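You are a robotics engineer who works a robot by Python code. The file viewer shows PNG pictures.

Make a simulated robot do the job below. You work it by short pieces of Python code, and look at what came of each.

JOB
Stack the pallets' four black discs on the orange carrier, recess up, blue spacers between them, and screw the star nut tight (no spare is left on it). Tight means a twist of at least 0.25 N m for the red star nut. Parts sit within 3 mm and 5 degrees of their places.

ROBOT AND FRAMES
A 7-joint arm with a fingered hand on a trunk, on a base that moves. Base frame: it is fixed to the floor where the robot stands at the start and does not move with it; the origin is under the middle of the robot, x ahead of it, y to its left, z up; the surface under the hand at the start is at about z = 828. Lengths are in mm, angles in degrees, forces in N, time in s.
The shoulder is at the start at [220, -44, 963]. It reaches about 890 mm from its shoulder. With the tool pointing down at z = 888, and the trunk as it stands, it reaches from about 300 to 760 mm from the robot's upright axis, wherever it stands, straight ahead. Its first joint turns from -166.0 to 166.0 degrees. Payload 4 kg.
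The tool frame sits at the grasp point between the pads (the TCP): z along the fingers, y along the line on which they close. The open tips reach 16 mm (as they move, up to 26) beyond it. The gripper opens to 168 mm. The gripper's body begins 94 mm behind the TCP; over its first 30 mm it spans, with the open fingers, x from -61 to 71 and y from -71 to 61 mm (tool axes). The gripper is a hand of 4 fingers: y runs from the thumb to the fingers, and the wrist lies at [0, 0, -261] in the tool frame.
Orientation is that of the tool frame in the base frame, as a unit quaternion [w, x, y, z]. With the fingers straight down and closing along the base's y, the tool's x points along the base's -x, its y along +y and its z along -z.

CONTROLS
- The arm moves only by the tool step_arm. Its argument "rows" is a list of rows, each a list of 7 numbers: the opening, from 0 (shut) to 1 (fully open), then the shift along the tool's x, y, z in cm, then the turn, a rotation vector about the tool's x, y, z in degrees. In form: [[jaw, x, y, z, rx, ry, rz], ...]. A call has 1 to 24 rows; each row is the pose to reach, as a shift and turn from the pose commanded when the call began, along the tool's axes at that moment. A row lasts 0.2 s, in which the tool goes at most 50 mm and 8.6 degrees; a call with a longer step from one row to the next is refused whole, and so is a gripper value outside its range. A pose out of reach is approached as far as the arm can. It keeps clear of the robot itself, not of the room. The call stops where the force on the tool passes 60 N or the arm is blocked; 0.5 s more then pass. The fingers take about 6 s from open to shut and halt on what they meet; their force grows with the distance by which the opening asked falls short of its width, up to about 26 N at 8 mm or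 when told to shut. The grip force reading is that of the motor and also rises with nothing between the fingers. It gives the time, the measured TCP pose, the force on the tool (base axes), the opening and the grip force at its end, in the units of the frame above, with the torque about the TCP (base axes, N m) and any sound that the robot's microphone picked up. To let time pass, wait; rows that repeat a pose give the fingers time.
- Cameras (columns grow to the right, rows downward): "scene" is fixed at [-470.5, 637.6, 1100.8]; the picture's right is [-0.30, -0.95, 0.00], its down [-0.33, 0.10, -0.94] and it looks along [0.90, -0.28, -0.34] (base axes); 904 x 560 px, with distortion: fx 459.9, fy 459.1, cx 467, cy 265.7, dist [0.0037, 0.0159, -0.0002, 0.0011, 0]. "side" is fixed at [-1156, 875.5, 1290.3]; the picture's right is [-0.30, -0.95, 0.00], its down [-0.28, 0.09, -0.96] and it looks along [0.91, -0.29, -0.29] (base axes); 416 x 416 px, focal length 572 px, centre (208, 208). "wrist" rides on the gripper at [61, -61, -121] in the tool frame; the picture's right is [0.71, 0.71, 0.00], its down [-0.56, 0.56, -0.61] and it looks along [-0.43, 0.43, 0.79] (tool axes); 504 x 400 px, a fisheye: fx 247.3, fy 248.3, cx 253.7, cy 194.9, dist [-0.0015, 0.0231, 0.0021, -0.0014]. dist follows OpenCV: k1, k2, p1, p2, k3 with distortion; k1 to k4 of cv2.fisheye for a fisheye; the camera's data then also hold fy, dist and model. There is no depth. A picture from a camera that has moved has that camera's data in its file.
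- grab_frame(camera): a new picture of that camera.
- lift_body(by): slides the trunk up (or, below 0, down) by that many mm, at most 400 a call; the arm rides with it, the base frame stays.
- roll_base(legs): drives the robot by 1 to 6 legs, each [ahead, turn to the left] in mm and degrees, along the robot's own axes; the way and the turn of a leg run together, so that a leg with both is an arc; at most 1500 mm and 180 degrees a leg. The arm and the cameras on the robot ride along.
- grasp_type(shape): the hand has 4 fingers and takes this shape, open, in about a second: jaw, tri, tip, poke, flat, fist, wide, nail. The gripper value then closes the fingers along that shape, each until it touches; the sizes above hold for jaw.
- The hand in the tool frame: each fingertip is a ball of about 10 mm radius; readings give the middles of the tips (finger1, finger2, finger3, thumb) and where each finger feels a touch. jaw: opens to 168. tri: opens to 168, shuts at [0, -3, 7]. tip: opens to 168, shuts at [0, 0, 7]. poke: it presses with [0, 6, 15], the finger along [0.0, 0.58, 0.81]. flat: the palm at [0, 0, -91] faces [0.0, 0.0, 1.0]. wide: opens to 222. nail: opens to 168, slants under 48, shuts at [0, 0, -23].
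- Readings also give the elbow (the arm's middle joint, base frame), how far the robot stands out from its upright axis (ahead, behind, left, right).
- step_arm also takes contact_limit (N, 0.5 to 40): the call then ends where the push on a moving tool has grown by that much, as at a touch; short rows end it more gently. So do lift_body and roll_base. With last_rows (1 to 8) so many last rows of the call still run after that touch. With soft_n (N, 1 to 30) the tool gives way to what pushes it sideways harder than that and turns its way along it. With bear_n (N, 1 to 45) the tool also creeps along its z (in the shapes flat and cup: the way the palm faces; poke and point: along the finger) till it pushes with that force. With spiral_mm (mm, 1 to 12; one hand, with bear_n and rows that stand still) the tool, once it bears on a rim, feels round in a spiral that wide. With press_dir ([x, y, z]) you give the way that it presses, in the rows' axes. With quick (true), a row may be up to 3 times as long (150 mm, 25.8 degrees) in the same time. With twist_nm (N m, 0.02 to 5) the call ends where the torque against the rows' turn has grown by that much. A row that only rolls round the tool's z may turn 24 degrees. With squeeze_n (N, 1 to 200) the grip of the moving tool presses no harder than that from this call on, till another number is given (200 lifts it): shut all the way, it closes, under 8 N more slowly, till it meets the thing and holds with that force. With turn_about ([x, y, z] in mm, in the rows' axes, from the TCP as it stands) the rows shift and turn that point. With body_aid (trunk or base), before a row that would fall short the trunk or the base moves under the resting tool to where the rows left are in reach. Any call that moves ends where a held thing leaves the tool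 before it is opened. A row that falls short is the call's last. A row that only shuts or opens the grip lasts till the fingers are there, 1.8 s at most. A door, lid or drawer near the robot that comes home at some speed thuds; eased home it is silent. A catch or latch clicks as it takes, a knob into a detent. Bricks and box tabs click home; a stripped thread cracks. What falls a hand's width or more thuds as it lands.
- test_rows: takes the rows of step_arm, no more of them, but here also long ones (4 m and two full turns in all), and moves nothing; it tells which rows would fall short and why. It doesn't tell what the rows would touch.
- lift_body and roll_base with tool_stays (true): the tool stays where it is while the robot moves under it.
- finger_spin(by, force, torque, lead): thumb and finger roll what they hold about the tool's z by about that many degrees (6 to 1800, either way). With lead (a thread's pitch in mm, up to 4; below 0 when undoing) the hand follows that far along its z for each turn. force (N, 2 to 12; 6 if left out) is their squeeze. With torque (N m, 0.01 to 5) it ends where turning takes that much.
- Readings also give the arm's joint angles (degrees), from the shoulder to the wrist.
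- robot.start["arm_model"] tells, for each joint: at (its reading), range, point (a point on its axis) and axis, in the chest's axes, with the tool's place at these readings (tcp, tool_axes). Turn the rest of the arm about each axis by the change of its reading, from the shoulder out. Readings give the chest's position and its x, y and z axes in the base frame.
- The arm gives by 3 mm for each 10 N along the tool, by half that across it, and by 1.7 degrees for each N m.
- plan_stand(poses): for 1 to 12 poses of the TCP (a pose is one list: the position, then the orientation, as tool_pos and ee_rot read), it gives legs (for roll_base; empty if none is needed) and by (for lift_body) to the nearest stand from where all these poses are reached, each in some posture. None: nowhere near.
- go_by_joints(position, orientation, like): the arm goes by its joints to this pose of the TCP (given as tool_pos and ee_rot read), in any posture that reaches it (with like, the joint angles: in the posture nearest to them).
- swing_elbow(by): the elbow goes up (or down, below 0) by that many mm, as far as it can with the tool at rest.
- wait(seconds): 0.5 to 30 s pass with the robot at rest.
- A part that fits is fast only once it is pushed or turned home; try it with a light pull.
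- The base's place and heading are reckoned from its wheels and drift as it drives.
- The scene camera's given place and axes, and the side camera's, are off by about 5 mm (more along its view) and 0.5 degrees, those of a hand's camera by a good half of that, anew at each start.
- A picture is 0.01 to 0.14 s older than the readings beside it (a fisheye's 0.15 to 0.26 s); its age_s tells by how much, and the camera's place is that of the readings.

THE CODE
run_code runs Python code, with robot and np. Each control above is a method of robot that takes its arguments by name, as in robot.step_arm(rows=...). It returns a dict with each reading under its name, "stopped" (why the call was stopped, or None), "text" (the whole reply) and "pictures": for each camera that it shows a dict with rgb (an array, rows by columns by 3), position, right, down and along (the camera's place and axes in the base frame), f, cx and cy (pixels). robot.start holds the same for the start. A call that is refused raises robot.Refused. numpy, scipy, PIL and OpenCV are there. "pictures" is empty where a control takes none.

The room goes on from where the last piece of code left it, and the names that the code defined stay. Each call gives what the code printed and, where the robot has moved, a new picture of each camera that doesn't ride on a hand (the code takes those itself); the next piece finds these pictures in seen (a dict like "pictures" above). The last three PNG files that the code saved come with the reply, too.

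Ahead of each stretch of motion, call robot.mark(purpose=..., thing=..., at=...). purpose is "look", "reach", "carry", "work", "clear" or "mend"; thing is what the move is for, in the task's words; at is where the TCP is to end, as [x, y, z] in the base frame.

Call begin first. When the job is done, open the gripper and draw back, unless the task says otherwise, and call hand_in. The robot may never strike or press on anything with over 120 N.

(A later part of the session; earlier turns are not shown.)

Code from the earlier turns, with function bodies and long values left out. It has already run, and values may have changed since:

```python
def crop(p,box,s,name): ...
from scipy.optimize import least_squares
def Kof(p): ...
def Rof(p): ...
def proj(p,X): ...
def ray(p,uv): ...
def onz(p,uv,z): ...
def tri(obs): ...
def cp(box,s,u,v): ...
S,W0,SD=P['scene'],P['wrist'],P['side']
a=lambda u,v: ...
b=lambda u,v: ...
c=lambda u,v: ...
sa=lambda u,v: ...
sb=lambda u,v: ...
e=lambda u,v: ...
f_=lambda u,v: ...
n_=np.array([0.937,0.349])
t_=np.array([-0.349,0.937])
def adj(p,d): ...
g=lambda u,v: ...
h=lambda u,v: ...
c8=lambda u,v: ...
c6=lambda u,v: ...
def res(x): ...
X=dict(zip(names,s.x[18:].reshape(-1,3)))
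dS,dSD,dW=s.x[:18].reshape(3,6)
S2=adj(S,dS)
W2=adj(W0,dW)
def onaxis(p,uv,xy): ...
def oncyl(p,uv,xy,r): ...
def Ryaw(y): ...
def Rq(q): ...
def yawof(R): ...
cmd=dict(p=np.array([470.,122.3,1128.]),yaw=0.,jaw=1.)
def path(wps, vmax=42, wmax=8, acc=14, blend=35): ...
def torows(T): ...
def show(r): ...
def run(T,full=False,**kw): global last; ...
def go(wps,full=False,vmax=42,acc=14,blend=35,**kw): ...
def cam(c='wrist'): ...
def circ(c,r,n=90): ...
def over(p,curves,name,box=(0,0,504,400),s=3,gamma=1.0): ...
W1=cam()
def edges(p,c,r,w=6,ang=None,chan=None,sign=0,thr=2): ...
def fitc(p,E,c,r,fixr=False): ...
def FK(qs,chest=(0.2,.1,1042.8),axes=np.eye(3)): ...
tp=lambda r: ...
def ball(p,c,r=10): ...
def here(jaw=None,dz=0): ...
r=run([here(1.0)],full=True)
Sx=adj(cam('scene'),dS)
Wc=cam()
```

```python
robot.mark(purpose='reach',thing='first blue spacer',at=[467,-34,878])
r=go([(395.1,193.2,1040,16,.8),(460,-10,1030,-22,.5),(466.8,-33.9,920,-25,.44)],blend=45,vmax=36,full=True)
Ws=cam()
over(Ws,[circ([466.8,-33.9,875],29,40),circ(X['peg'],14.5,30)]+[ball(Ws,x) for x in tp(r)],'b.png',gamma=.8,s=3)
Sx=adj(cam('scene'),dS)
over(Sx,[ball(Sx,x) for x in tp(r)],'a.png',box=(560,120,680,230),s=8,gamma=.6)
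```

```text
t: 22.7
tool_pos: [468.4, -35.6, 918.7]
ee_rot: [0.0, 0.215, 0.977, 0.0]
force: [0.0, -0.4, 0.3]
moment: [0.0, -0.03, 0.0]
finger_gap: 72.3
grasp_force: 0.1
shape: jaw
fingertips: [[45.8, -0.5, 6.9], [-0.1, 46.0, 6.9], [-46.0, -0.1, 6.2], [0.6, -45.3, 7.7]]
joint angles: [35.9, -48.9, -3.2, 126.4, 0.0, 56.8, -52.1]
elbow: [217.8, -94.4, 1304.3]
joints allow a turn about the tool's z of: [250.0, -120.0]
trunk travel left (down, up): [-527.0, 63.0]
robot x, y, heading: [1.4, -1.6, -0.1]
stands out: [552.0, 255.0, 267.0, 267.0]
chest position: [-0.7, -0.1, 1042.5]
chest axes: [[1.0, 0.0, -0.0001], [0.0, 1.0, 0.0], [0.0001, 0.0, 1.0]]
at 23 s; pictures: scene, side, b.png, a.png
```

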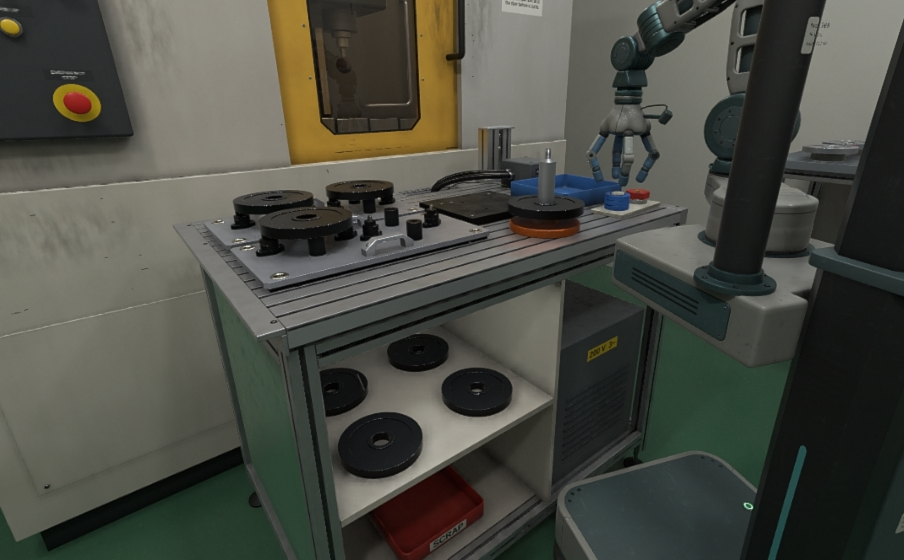

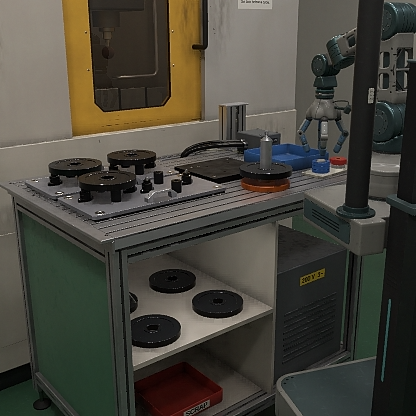

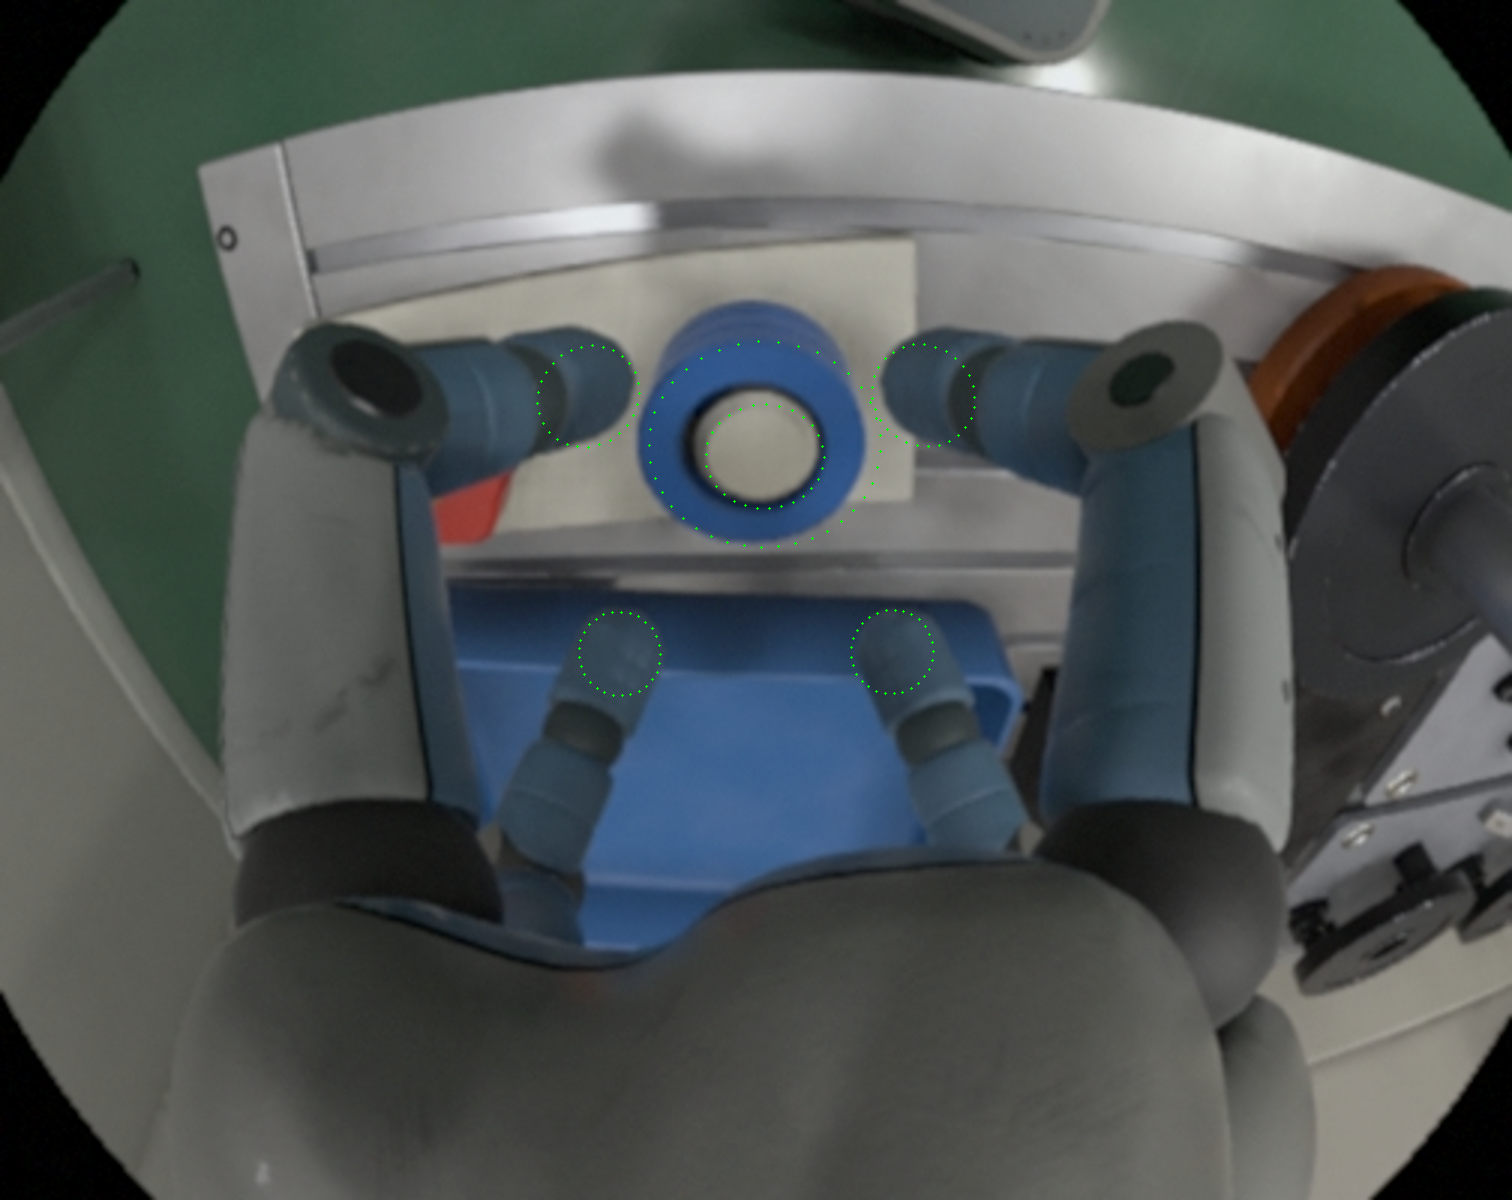

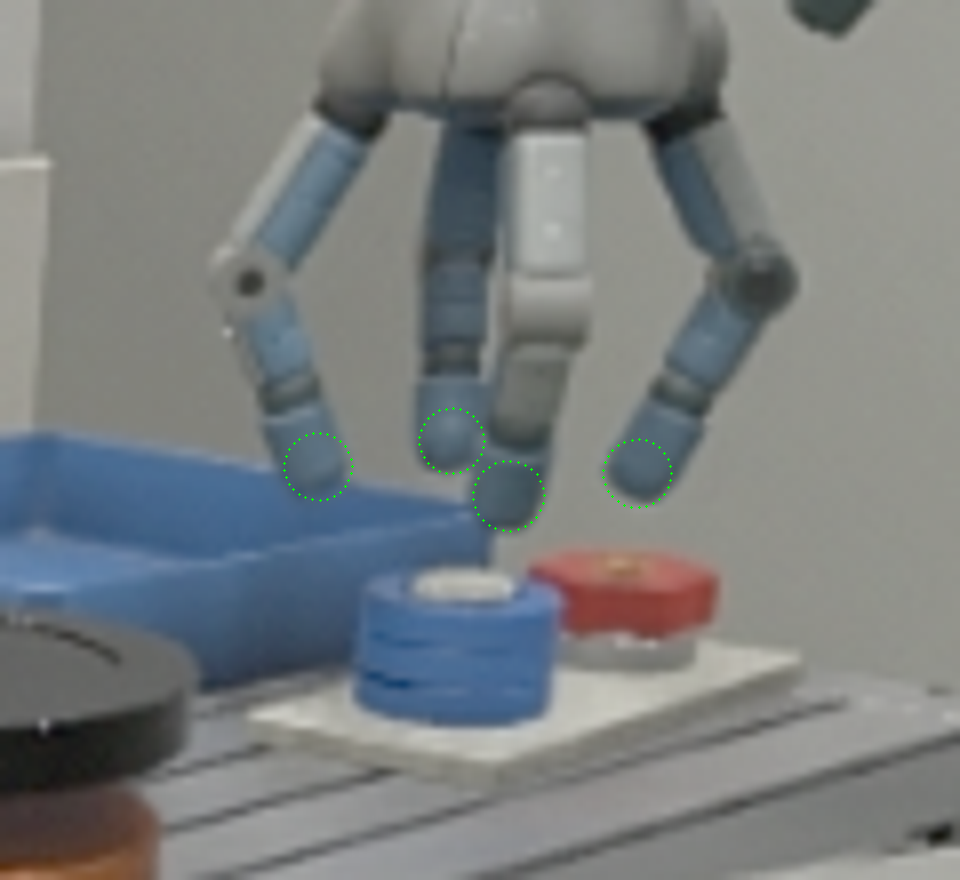

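```python
over(Ws,[],'b.png',box=(200,90,300,190),gamma=.8,s=11)
BL=[-1,0,1]
def half(p): return adj(p,dW*0.6)
for Wx,Wy in ((Ws,W0),(adj(Ws,dW),W2)):
    print('peg',tri([(Wx,c(757,446)),(S2,b(888,437))]),tri([(Wx,c(757,446)),(Wy,c(524,50))]))
    E=edges(Wx,[466,-37,874],29,w=3,chan=BL,sign=-1,ang=np.arange(20-100,20+100,4))
    E2=edges(Wx,[466,-37,874],18,w=2.5,chan=[0,0,1],sign=1,ang=np.arange(200-100,200+100,4))
    for z in (872,874,876): print(z,fitc(Wx,E,[466,-37,z],29),fitc(Wx,E2,[466,-37,z],18))
    E0=edges(Wy,[466,-35,874],29,w=4,chan=BL,sign=-1); print('W0',fitc(Wy,E0,[466,-35,874],29))
k=lambda u,v:cp((560,120),8,u,v)
over(Sx,[circ([466,-35.5,z],28.5,40) for z in (874,863,852,841)],'a.png',box=(590,175,660,225),s=16,gamma=.8)
print('base corner',onz(adj(Ws,dW),[c(900,22),c(1000,57),c(1050,63),c(1090,45),c(1107,10)],285))
print('table edge',onz(adj(Ws,dW),[c(200,167),c(500,95),c(800,71),c(1100,97),c(1500,210)],828)[:,:2]@np.array([n_,t_]).T)
```

```text
peg (array([466.22, -35.38, 877.14]), [1.5, 1.5]) (array([467.05, -36.18, 873.41]), [0.4, 0.4])
872 (array([468.47, -36.9 ,  28.97]), np.int64(50), 50) (array([468.59, -36.24,  18.49]), np.int64(50), 50)
874 (array([467.49, -37.23,  28.62]), np.int64(50), 50) (array([467.6 , -36.57,  18.27]), np.int64(50), 50)
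876 (array([466.51, -37.55,  28.28]), np.int64(50), 50) (array([466.62, -36.9 ,  18.05]), np.int64(50), 50)
W0 (array([466.99, -36.09,  29.46]), np.int64(67), 90)
peg (array([466.55, -35.63, 877.05]), [1.5, 1.5]) (array([468.14, -35.79, 870.95]), [0.1, 0.1])
872 (array([468.73, -37.12,  28.72]), np.int64(50), 50) (array([468.77, -36.52,  18.3 ]), np.int64(50), 50)
874 (array([467.75, -37.45,  28.37]), np.int64(50), 50) (array([467.79, -36.86,  18.08]), np.int64(50), 50)
876 (array([466.77, -37.78,  28.03]), np.int64(50), 50) (array([466.8 , -37.19,  17.86]), np.int64(50), 50)
W0 (array([467.3 , -35.06,  29.35]), np.int64(68), 88)
base corner [[274.6   32.9  285.  ]
 [263.58 134.03 285.  ]
 [244.67 181.89 285.  ]
 [206.91 211.09 285.  ]
 [164.99 211.52 285.  ]]
table edge [[ 337.06 -370.92]
 [ 336.09 -265.71]
 [ 334.95 -184.97]
 [ 334.29 -101.32]
 [ 333.25   74.87]]
at 23 s; pictures: b.png, a.png
```

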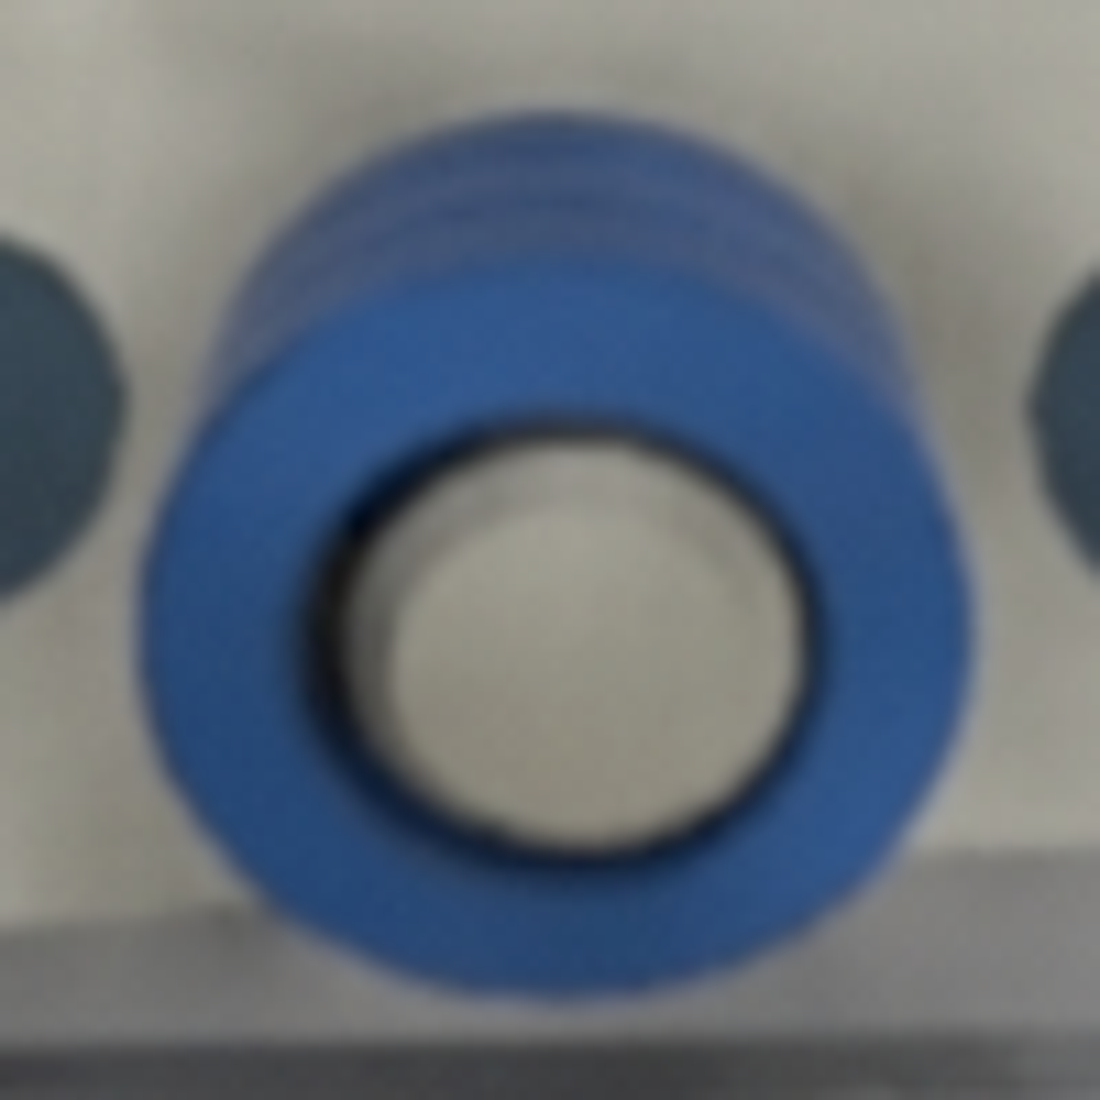

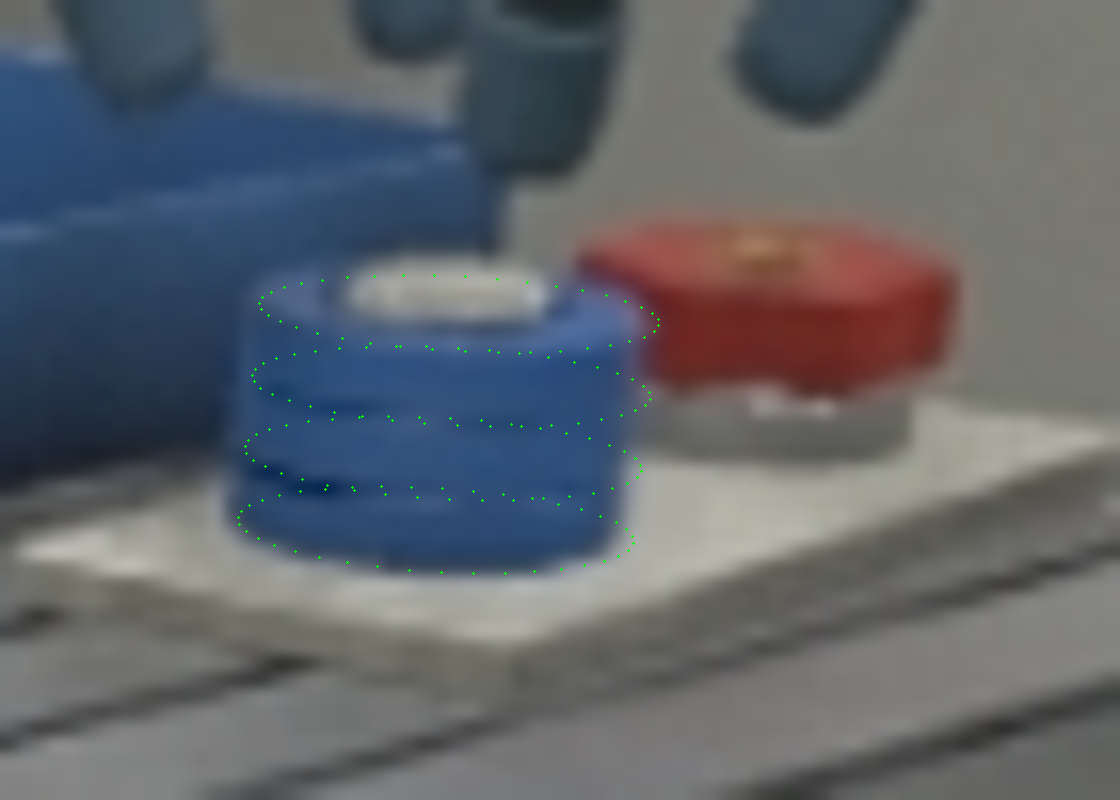

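```python
print('holes',onz(adj(Ws,dW),c(1046,41),285),tri([(adj(Ws,dW),c(1046,41)),(S2,e(182,1166))]))
over(Ws,[],'c.png',box=(270,0,390,40),gamma=.7,s=10)
r=go([(466.5,-35.0,877.5,-25,.44)],acc=8)
r=run([here(.2)],squeeze_n=8,full=True)
Wsh=cam()
over(Wsh,[circ([467.6,-36.7,873],29,40)]+[ball(Wsh,x) for x in tp(r)],'b.png',box=(130,90,380,270),gamma=.8,s=5)
Sx=adj(cam('scene'),dS)
over(Sx,[ball(Sx,x) for x in tp(r)],'a.png',box=(585,170,660,225),s=14,gamma=.6)
```

```text
holes [226.42 168.82 285.  ] (array([220.42, 178.61, 254.68]), [0.6, 0.6])
t 24.2 stop None pos [467.4, -33.8, 875.2] cmd [466.5 -35.  877.5] yaw -24.8 tilt [0. 0.] F [0.5, -0.9, -0.2] M [0.0, -0.02, -0.01] gap 72.5 gf 0.1
t: 25.2
tool_pos: [467.5, -33.6, 875.3]
ee_rot: [0.0, 0.215, 0.977, 0.0]
force: [-0.3, -0.4, 0.6]
mean force: [-0.25, -0.07, 0.19]
moment: [0.01, 0.03, 0.03]
finger_gap: 51.3
grasp_force: 8.0
shape: jaw
fingertips: [[35.4, 0.1, 6.0], [-0.3, 35.0, 6.7], [-35.0, -0.8, 6.9], [0.3, -35.2, 6.5]]
touch: [[28.1, 0.1, 5.9], [-0.1, 27.8, 6.6], [-27.6, 0.0, 6.8], [-0.1, -27.9, 7.4]]
joint angles: [35.9, -48.9, 1.5, 130.8, 0.0, 47.7, -52.1]
elbow: [235.6, -88.4, 1305.8]
joints allow a turn about the tool's z of: [250.0, -120.0]
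trunk travel left (down, up): [-527.0, 63.0]
robot x, y, heading: [1.4, -1.6, -0.1]
stands out: [545.0, 255.0, 267.0, 267.0]
chest position: [-0.8, -0.1, 1042.5]
chest axes: [[1.0, 0.0, 0.0], [0.0, 1.0, 0.0], [0.0, 0.0, 1.0]]
at 25 s; pictures: scene, side, c.png, b.png, a.png
```

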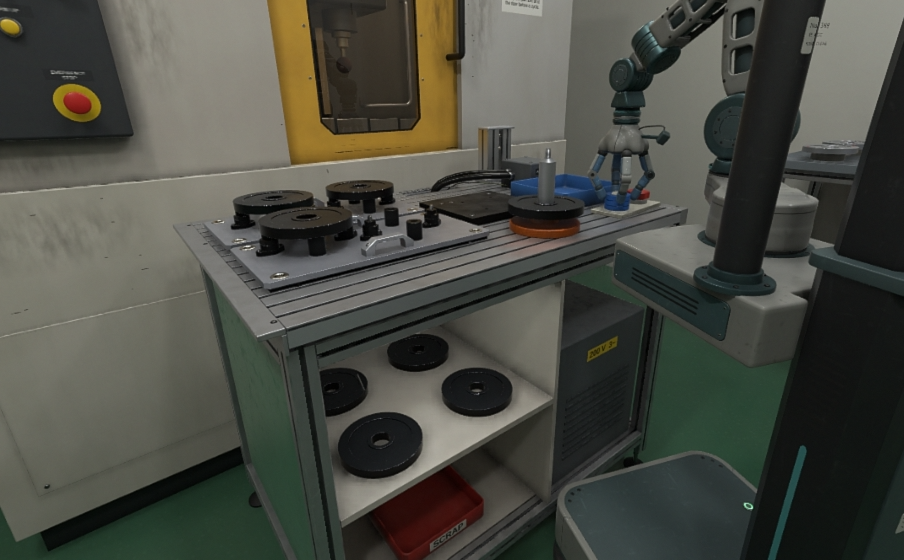

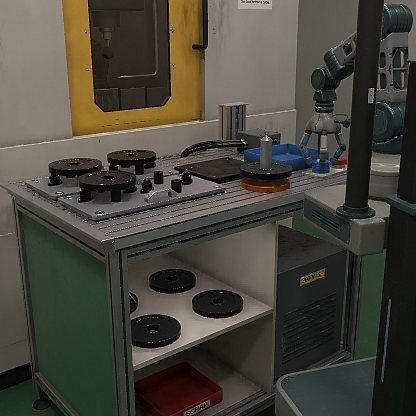

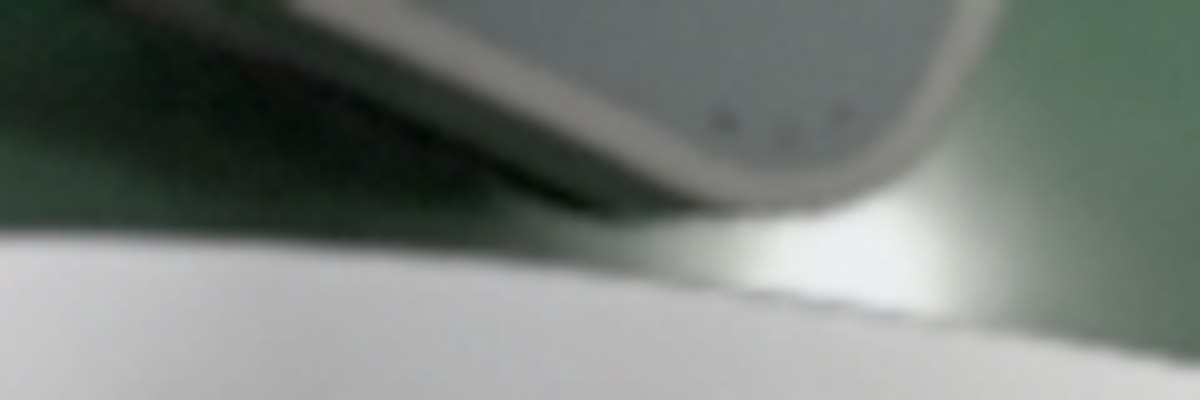

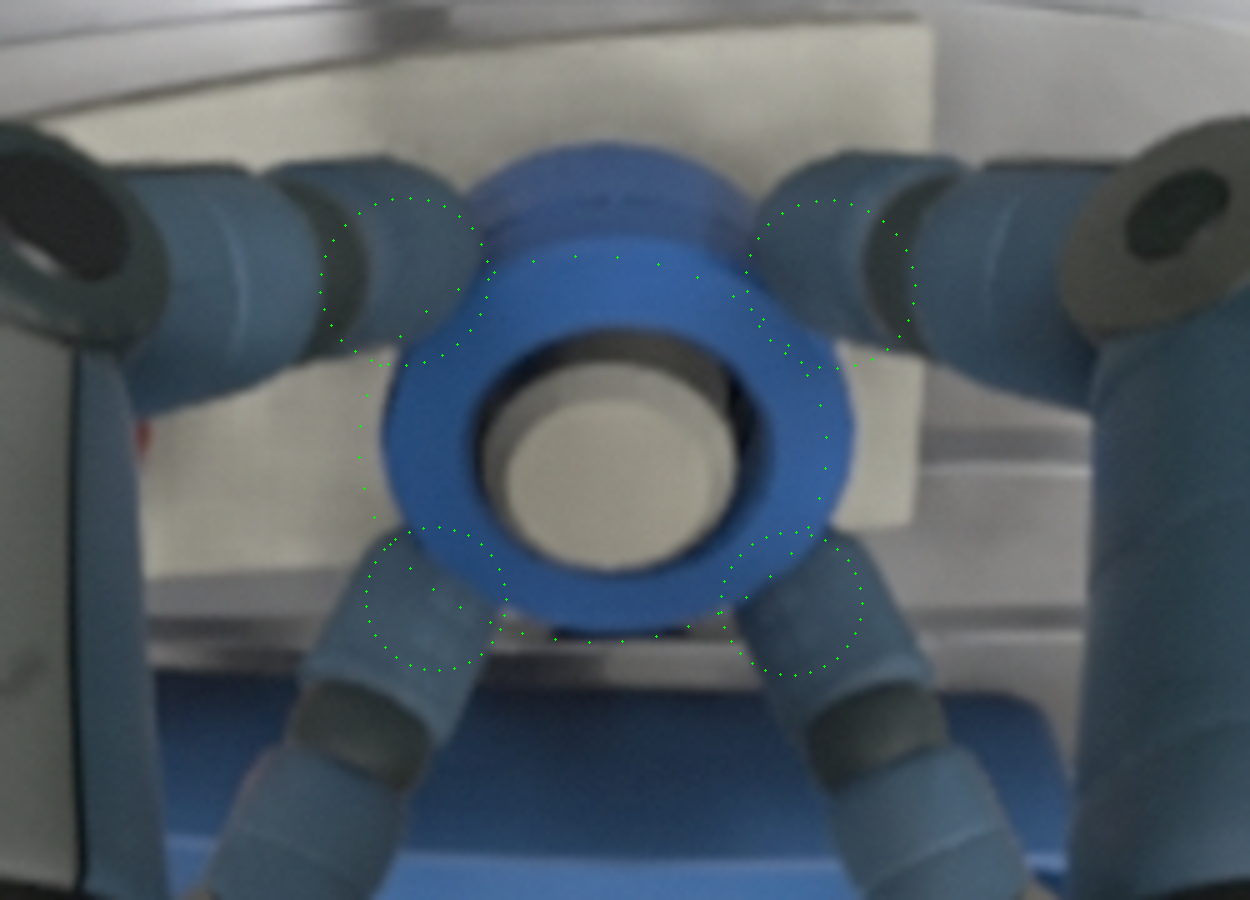

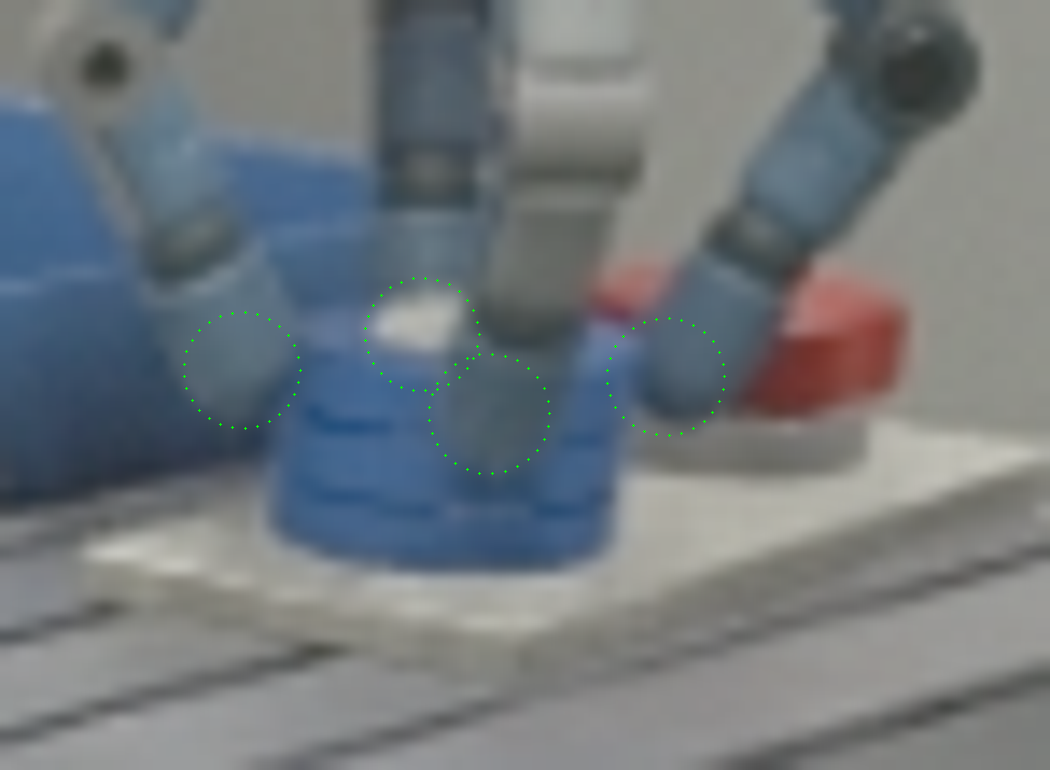

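```python
robot.mark(purpose='carry',thing='first blue spacer',at=[395,193.3,904.5])
r=go([here(dz=35)],acc=9)
Wsl=cam()
over(Wsl,[],'b.png',box=(130,70,380,250),gamma=.8,s=4)
Sx=adj(cam('scene'),dS)
over(Sx,[],'a.png',box=(585,160,660,225),s=12,gamma=.6)
```

```text
t 26.4 stop None pos [466.8, -34.6, 911.7] cmd [466.5 -35.  912.5] yaw -24.8 tilt [ 0.11 -0.02] F [0.1, -0.6, -0.5] M [0.0, -0.02, -0.03] gap 51.9 gf 7.8
at 26 s; pictures: scene, side, b.png, a.png
```

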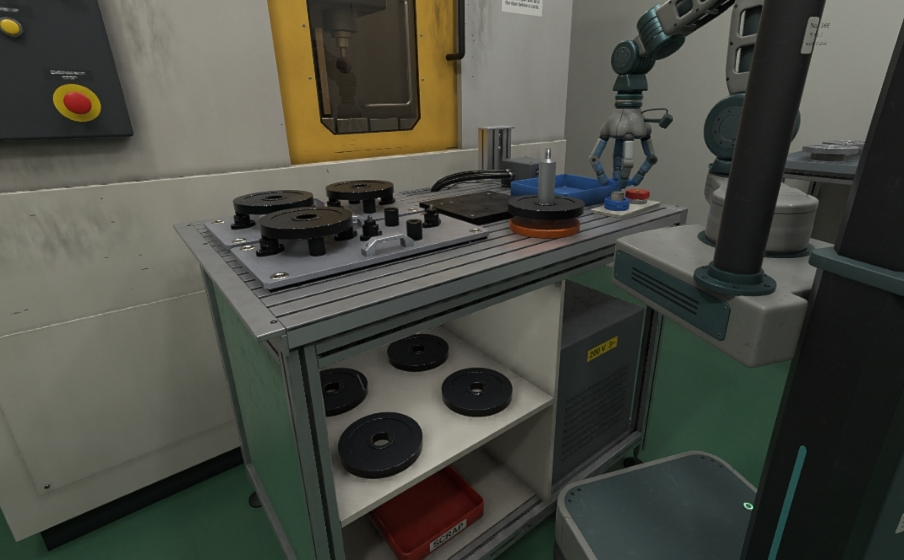

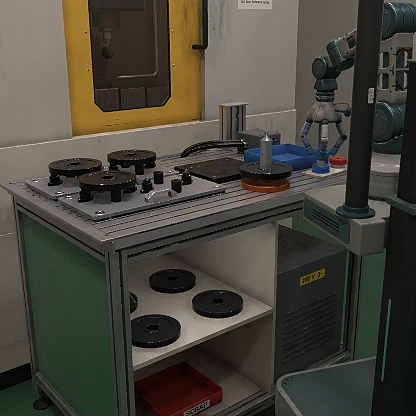

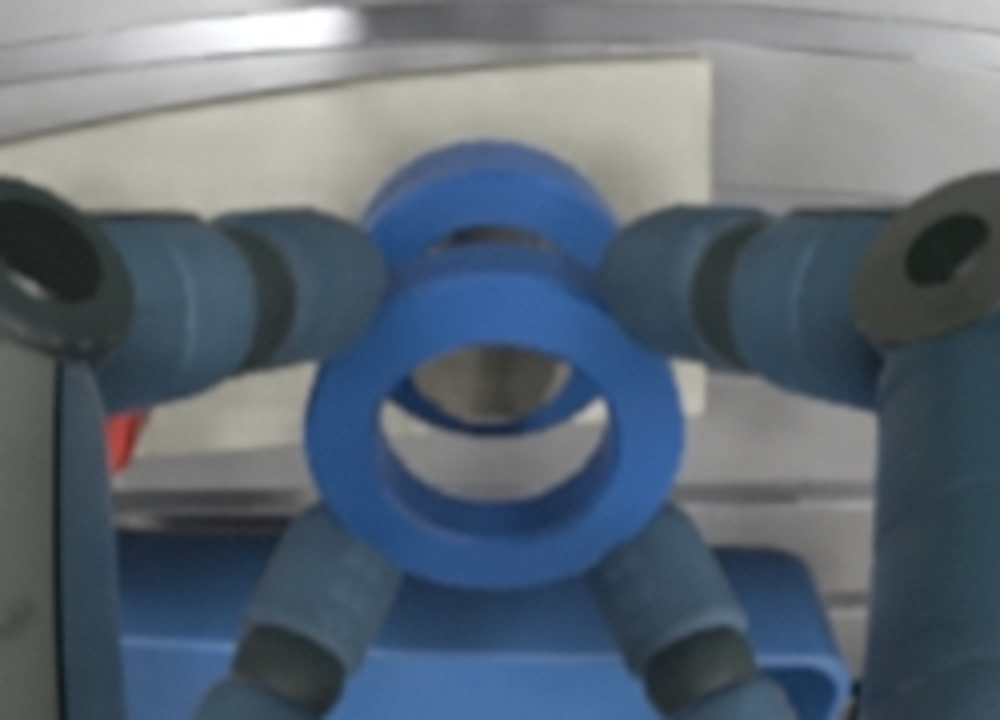

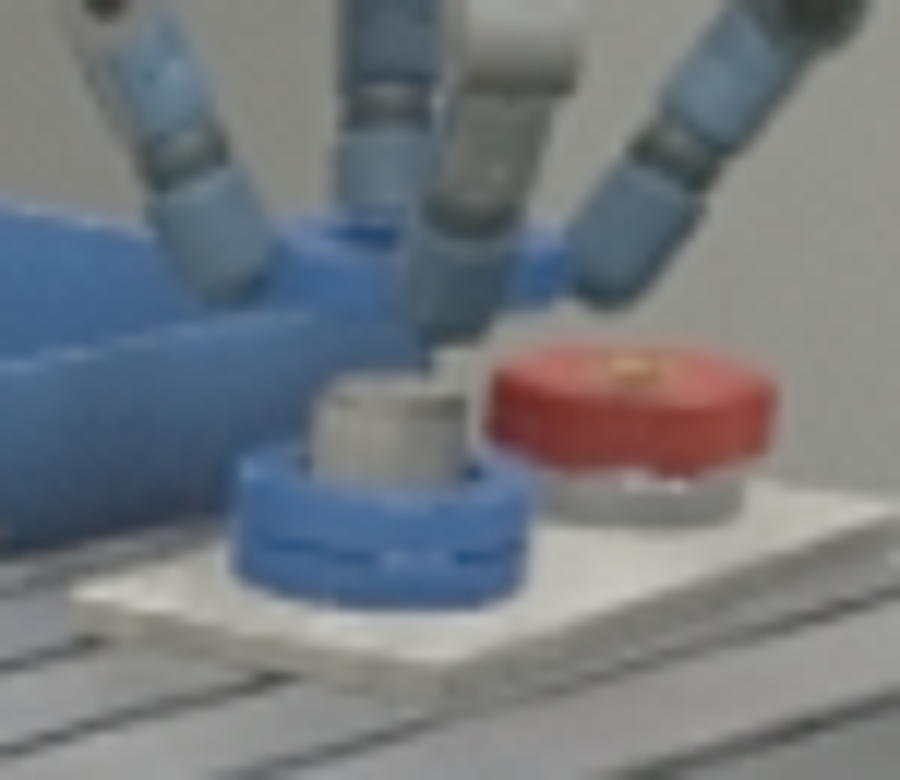

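```python
r=go([(455,10,1035,-15,.2),(395,193.3,1040,17,.2),(395,193.3,1000,18,.2)],blend=45,acc=12)
Wp=cam()
def fitsp(W,r,z=None):
    c0=np.array(r['tool_pos'])-[0,0,2.3]; az=yawof(Rq(r['ee_rot']))+225
    if z is not None: c0[2]=z
    E=edges(W,c0,28.7,w=3,chan=BL,sign=-1,ang=np.r_[az+np.arange(70,110,3),az+np.arange(160,200,3),az+np.arange(250,290,3)])
    return fitc(W,E,c0,28.7),c0[2]
print(fitsp(Wp,r))
over(Wp,[circ([394.7,193.3,998],5,20),circ([394.7,193.3,970],17,40)],'b.png',box=(190,110,320,230),gamma=.7,s=9)
E=edges(Wp,[395,193,887],80,w=4,sign=1); print(fitc(Wp,E,[395,193,887],80,True))
Sx=adj(cam('scene'),dS)
over(Sx,[],'a.png',box=(505,120,595,190),s=10,gamma=.7)
```

```text
t 29.3 stop None pos [395.9, 192.5, 1000.3] cmd [ 395.   193.3 1000. ] yaw 18.1 tilt [-0.21 -0.15] F [0.0, -0.8, -1.3] M [0.02, -0.01, -0.01] gap 51.8 gf 7.7
((array([393.4 , 191.99,  29.  ]), np.int64(42), 42), np.float64(998.0))
(array([394.63, 191.84, 886.37]), np.int64(75), 86)
at 29 s; pictures: scene, side, b.png, a.png
```

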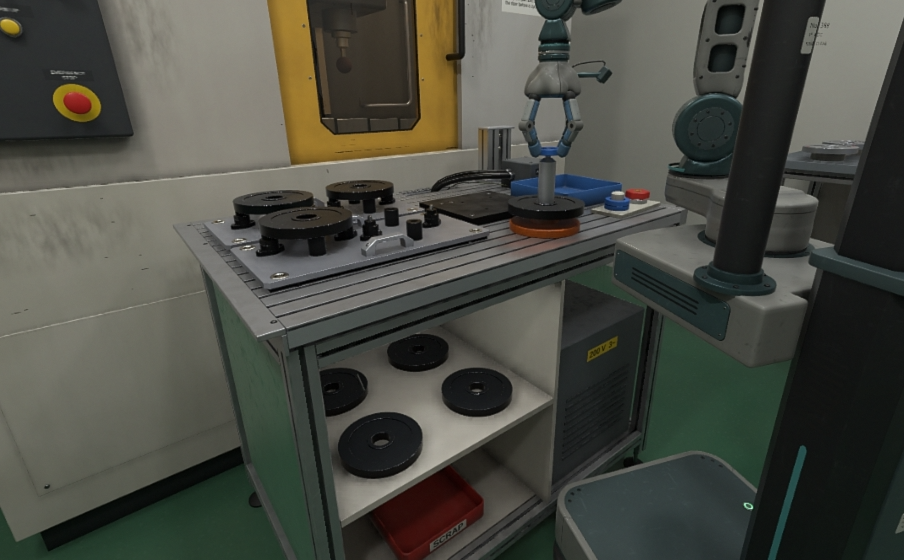

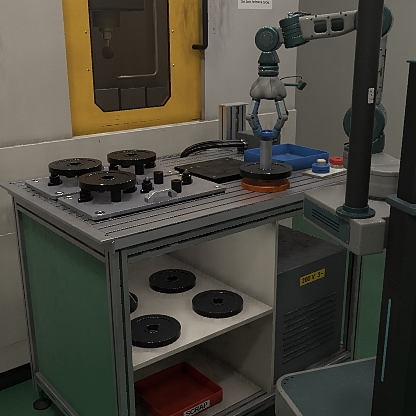

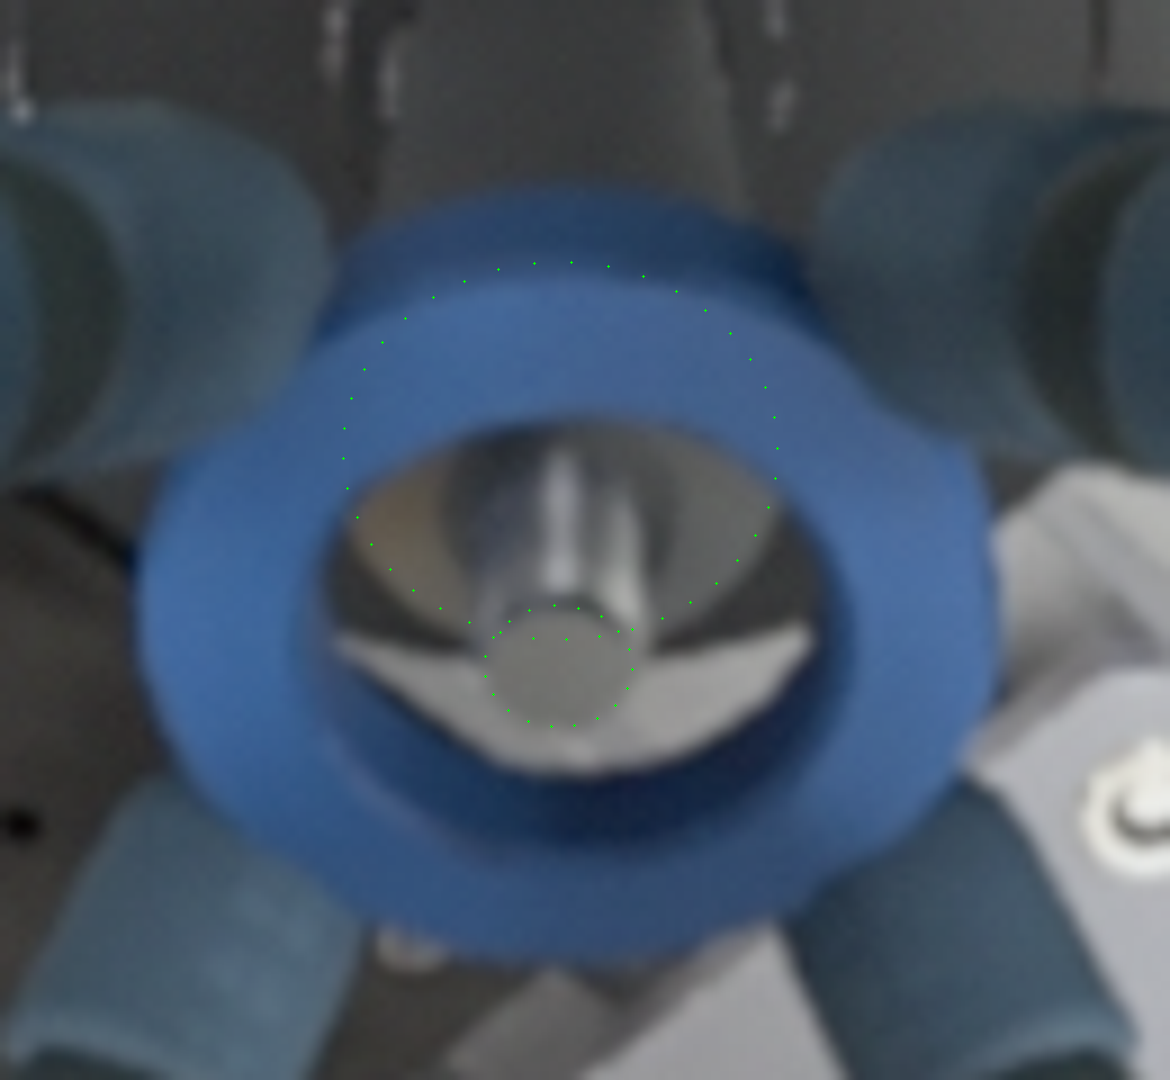

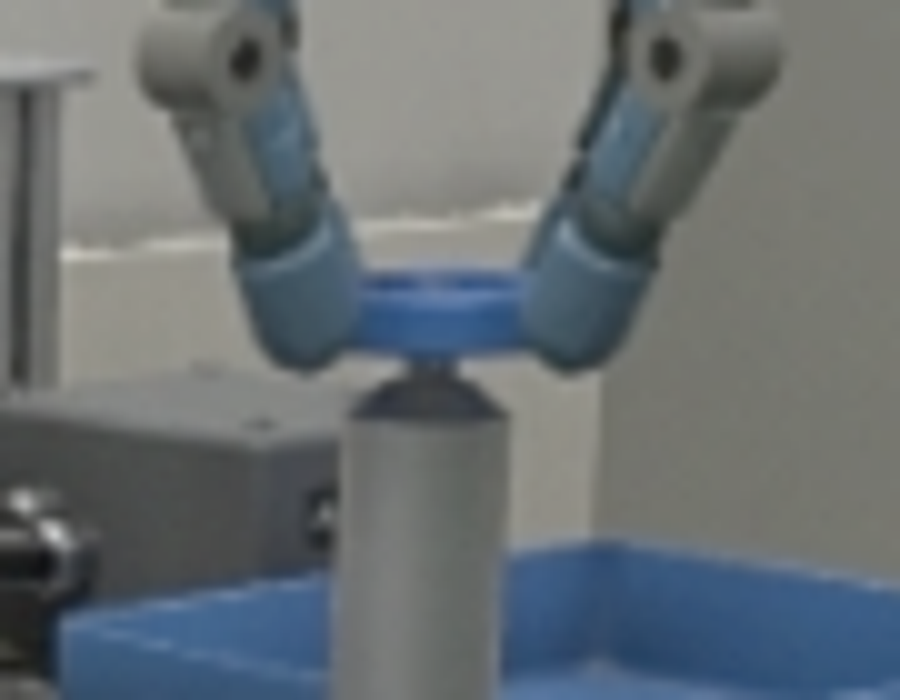

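```python
r=go([(396.1,194.4,988,18,.2),(395.8,194,905,18,.2)],contact_limit=4,vmax=5,acc=5,blend=3,full=True)
Sx=adj(cam('scene'),dS)
over(Sx,[],'a.png',box=(490,120,610,250),s=8,gamma=.6)
Wc=cam(); over(Wc,[],'b.png',box=(130,70,380,300),gamma=.6,s=4)
```

```text
t: 33.7
tool_pos: [396.8, 194.1, 904.7]
ee_rot: [-0.001, -0.156, 0.988, 0.0]
force: [0.3, -2.0, -0.4]
moment: [-0.01, 0.01, 0.0]
finger_gap: 51.8
grasp_force: 7.9
shape: jaw
fingertips: [[35.1, 0.2, 7.2], [-0.2, 34.7, 6.5], [-35.0, -0.8, 6.9], [0.3, -35.2, 6.5]]
touch: [[27.5, 0.1, 7.0], [0.1, 27.9, 7.3], [-28.9, -0.6, 6.9], [-0.1, -28.2, 6.3]]
joint angles: [11.1, -63.6, -0.7, 126.7, -0.1, 54.1, -55.5]
elbow: [246.2, -6.9, 1309.2]
joints allow a turn about the tool's z of: [240.0, -120.0]
trunk travel left (down, up): [-527.0, 63.0]
robot x, y, heading: [1.4, -1.6, -0.1]
stands out: [477.0, 255.0, 275.0, 267.0]
chest position: [-0.7, -0.1, 1042.5]
chest axes: [[1.0, 0.0001, -0.0001], [-0.0001, 1.0, 0.0], [0.0001, 0.0, 1.0]]
at 34 s; pictures: scene, side, a.png, b.png
```

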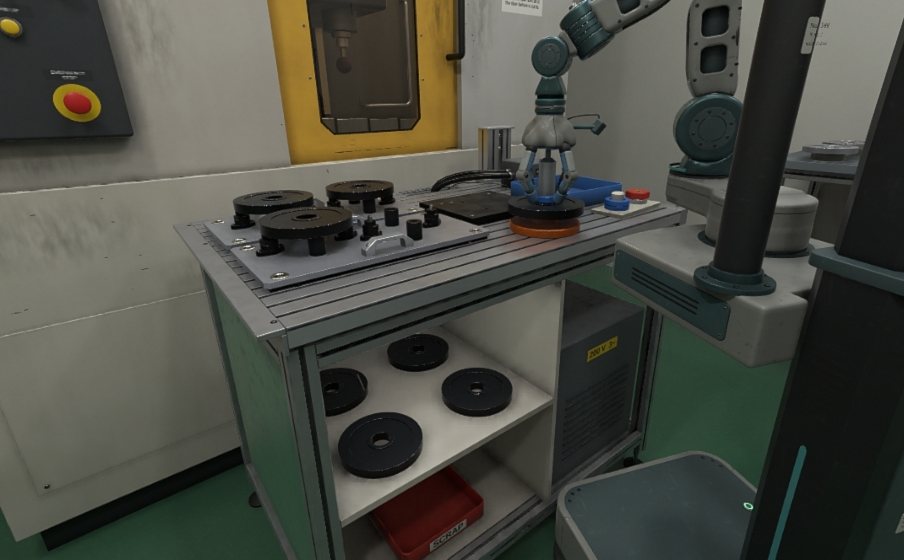

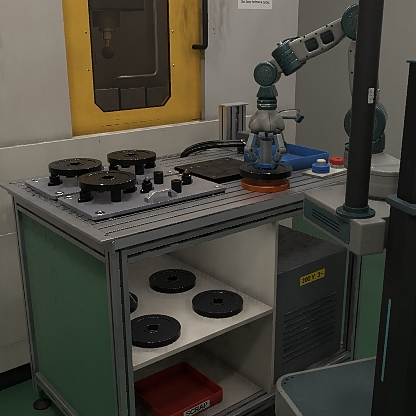

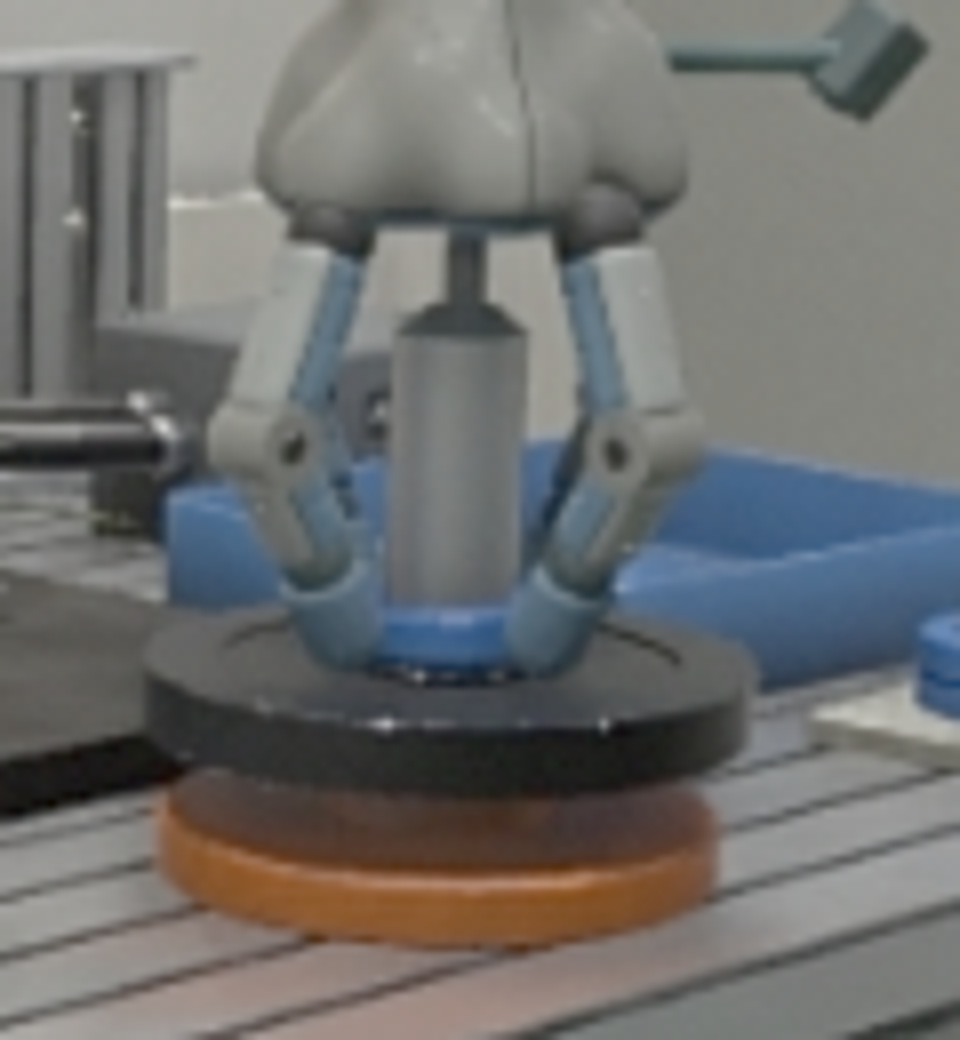

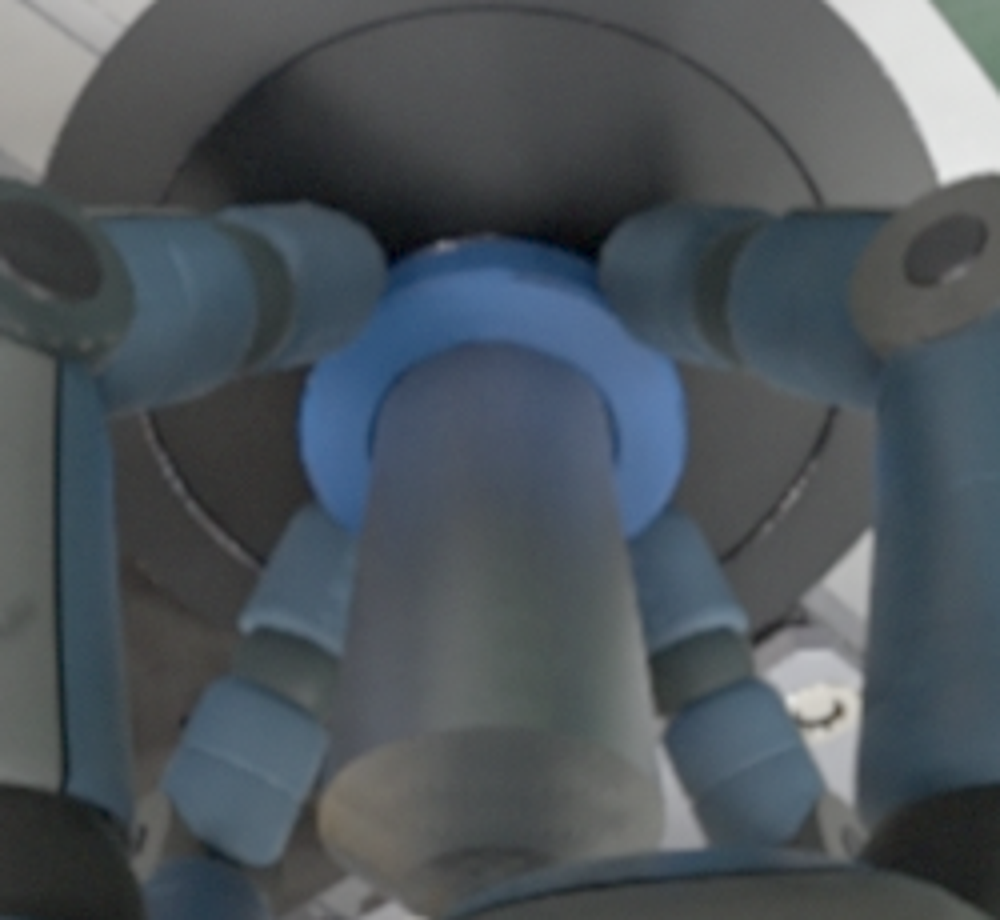

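```python
robot.mark(purpose='clear',thing='first blue spacer',at=[396,194,1050])
run([here(.42)])
r=go([(395.8,194,990,18,.75)],vmax=20,squeeze_n=200)
r=robot.lift_body(by=60); print(r['text']); cmd['p'][2]+=60
Wk=cam()
def sim(legs,s=(0,0,0)):
    x,y,h=s; h=np.radians(h); out=[]
    for d,a_ in legs:
        for i in range(20):
            h+=np.radians(a_)/40; x+=d/20*np.cos(h); y+=d/20*np.sin(h); h+=np.radians(a_)/40; out.append((x,y,np.degrees(h)))
    return np.array(out)
goal=58*n_+335*t_
sol=least_squares(lambda v:sim([[-40,-66],[v[0],0],[-30,86.8],[v[1],0]])[-1,:2]-goal,[-280,120]).x; print(sol)
legs=[[-40,-66],[float(sol[0]),0],[-30,86.8]]
tr=sim(legs); print(tr[[19,39,59]])
cur=[circ([x,y,0],320,80) for x,y,h in tr[[19,39,59]]]
over(W1,cur,'a.png',s=2,gamma=.6)
over(Wk,cur+[circ([394.7,193.3,897],28.7,30)],'b.png',s=2.5,gamma=.6)
Sx=adj(cam('scene'),dS)
over(Sx,[circ([394.7,193.3,897],28.7,30)],'c.png',box=(490,140,660,250),s=8,gamma=.6)
```

```text
t 34.8 stop None pos [396.8, 194.4, 905.0] cmd [395.8 194.  905. ] yaw 17.9 tilt [-0.11 -0.02] F [0.4, 0.4, 0.0] M [0.05, 0.05, 0.01] gap 70.2 gf 0.1
t 36.4 stop None pos [395.9, 192.6, 991.1] cmd [395.8 194.  990. ] yaw 17.9 tilt [0. 0.] F [0.3, -0.4, -0.2] M [0.02, 0.01, -0.02] gap 126.6 gf 0.1
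t: 37.8
tool_pos: [396.5, 192.5, 1049.8]
ee_rot: [-0.001, -0.156, 0.988, 0.0]
force: [-0.3, 0.9, -0.8]
moment: [-0.02, 0.01, 0.01]
finger_gap: 126.9
grasp_force: 0.1
shape: jaw
fingertips: [[72.8, 0.7, 7.3], [0.0, 73.1, 7.7], [-72.3, -0.4, 6.4], [-0.3, -71.5, 7.7]]
joint angles: [13.6, -66.5, -6.0, 114.5, -0.1, 71.6, -55.0]
elbow: [228.1, -34.4, 1367.1]
trunk travel left (down, up): [-587.0, 3.0]
robot x, y, heading: [1.4, -1.6, -0.1]
stands out: [491.0, 255.0, 287.0, 267.0]
chest position: [0.3, 0.3, 1103.0]
chest axes: [[1.0, 0.0, 0.0], [0.0, 1.0, 0.0], [0.0, 0.0, 1.0]]
[-285.8   118.24]
[[ -31.73   20.6   -66.  ]
 [-147.97  281.69  -66.  ]
 [-173.1   292.15   20.8 ]]
at 38 s; pictures: scene, side, a.png, b.png, c.png
```

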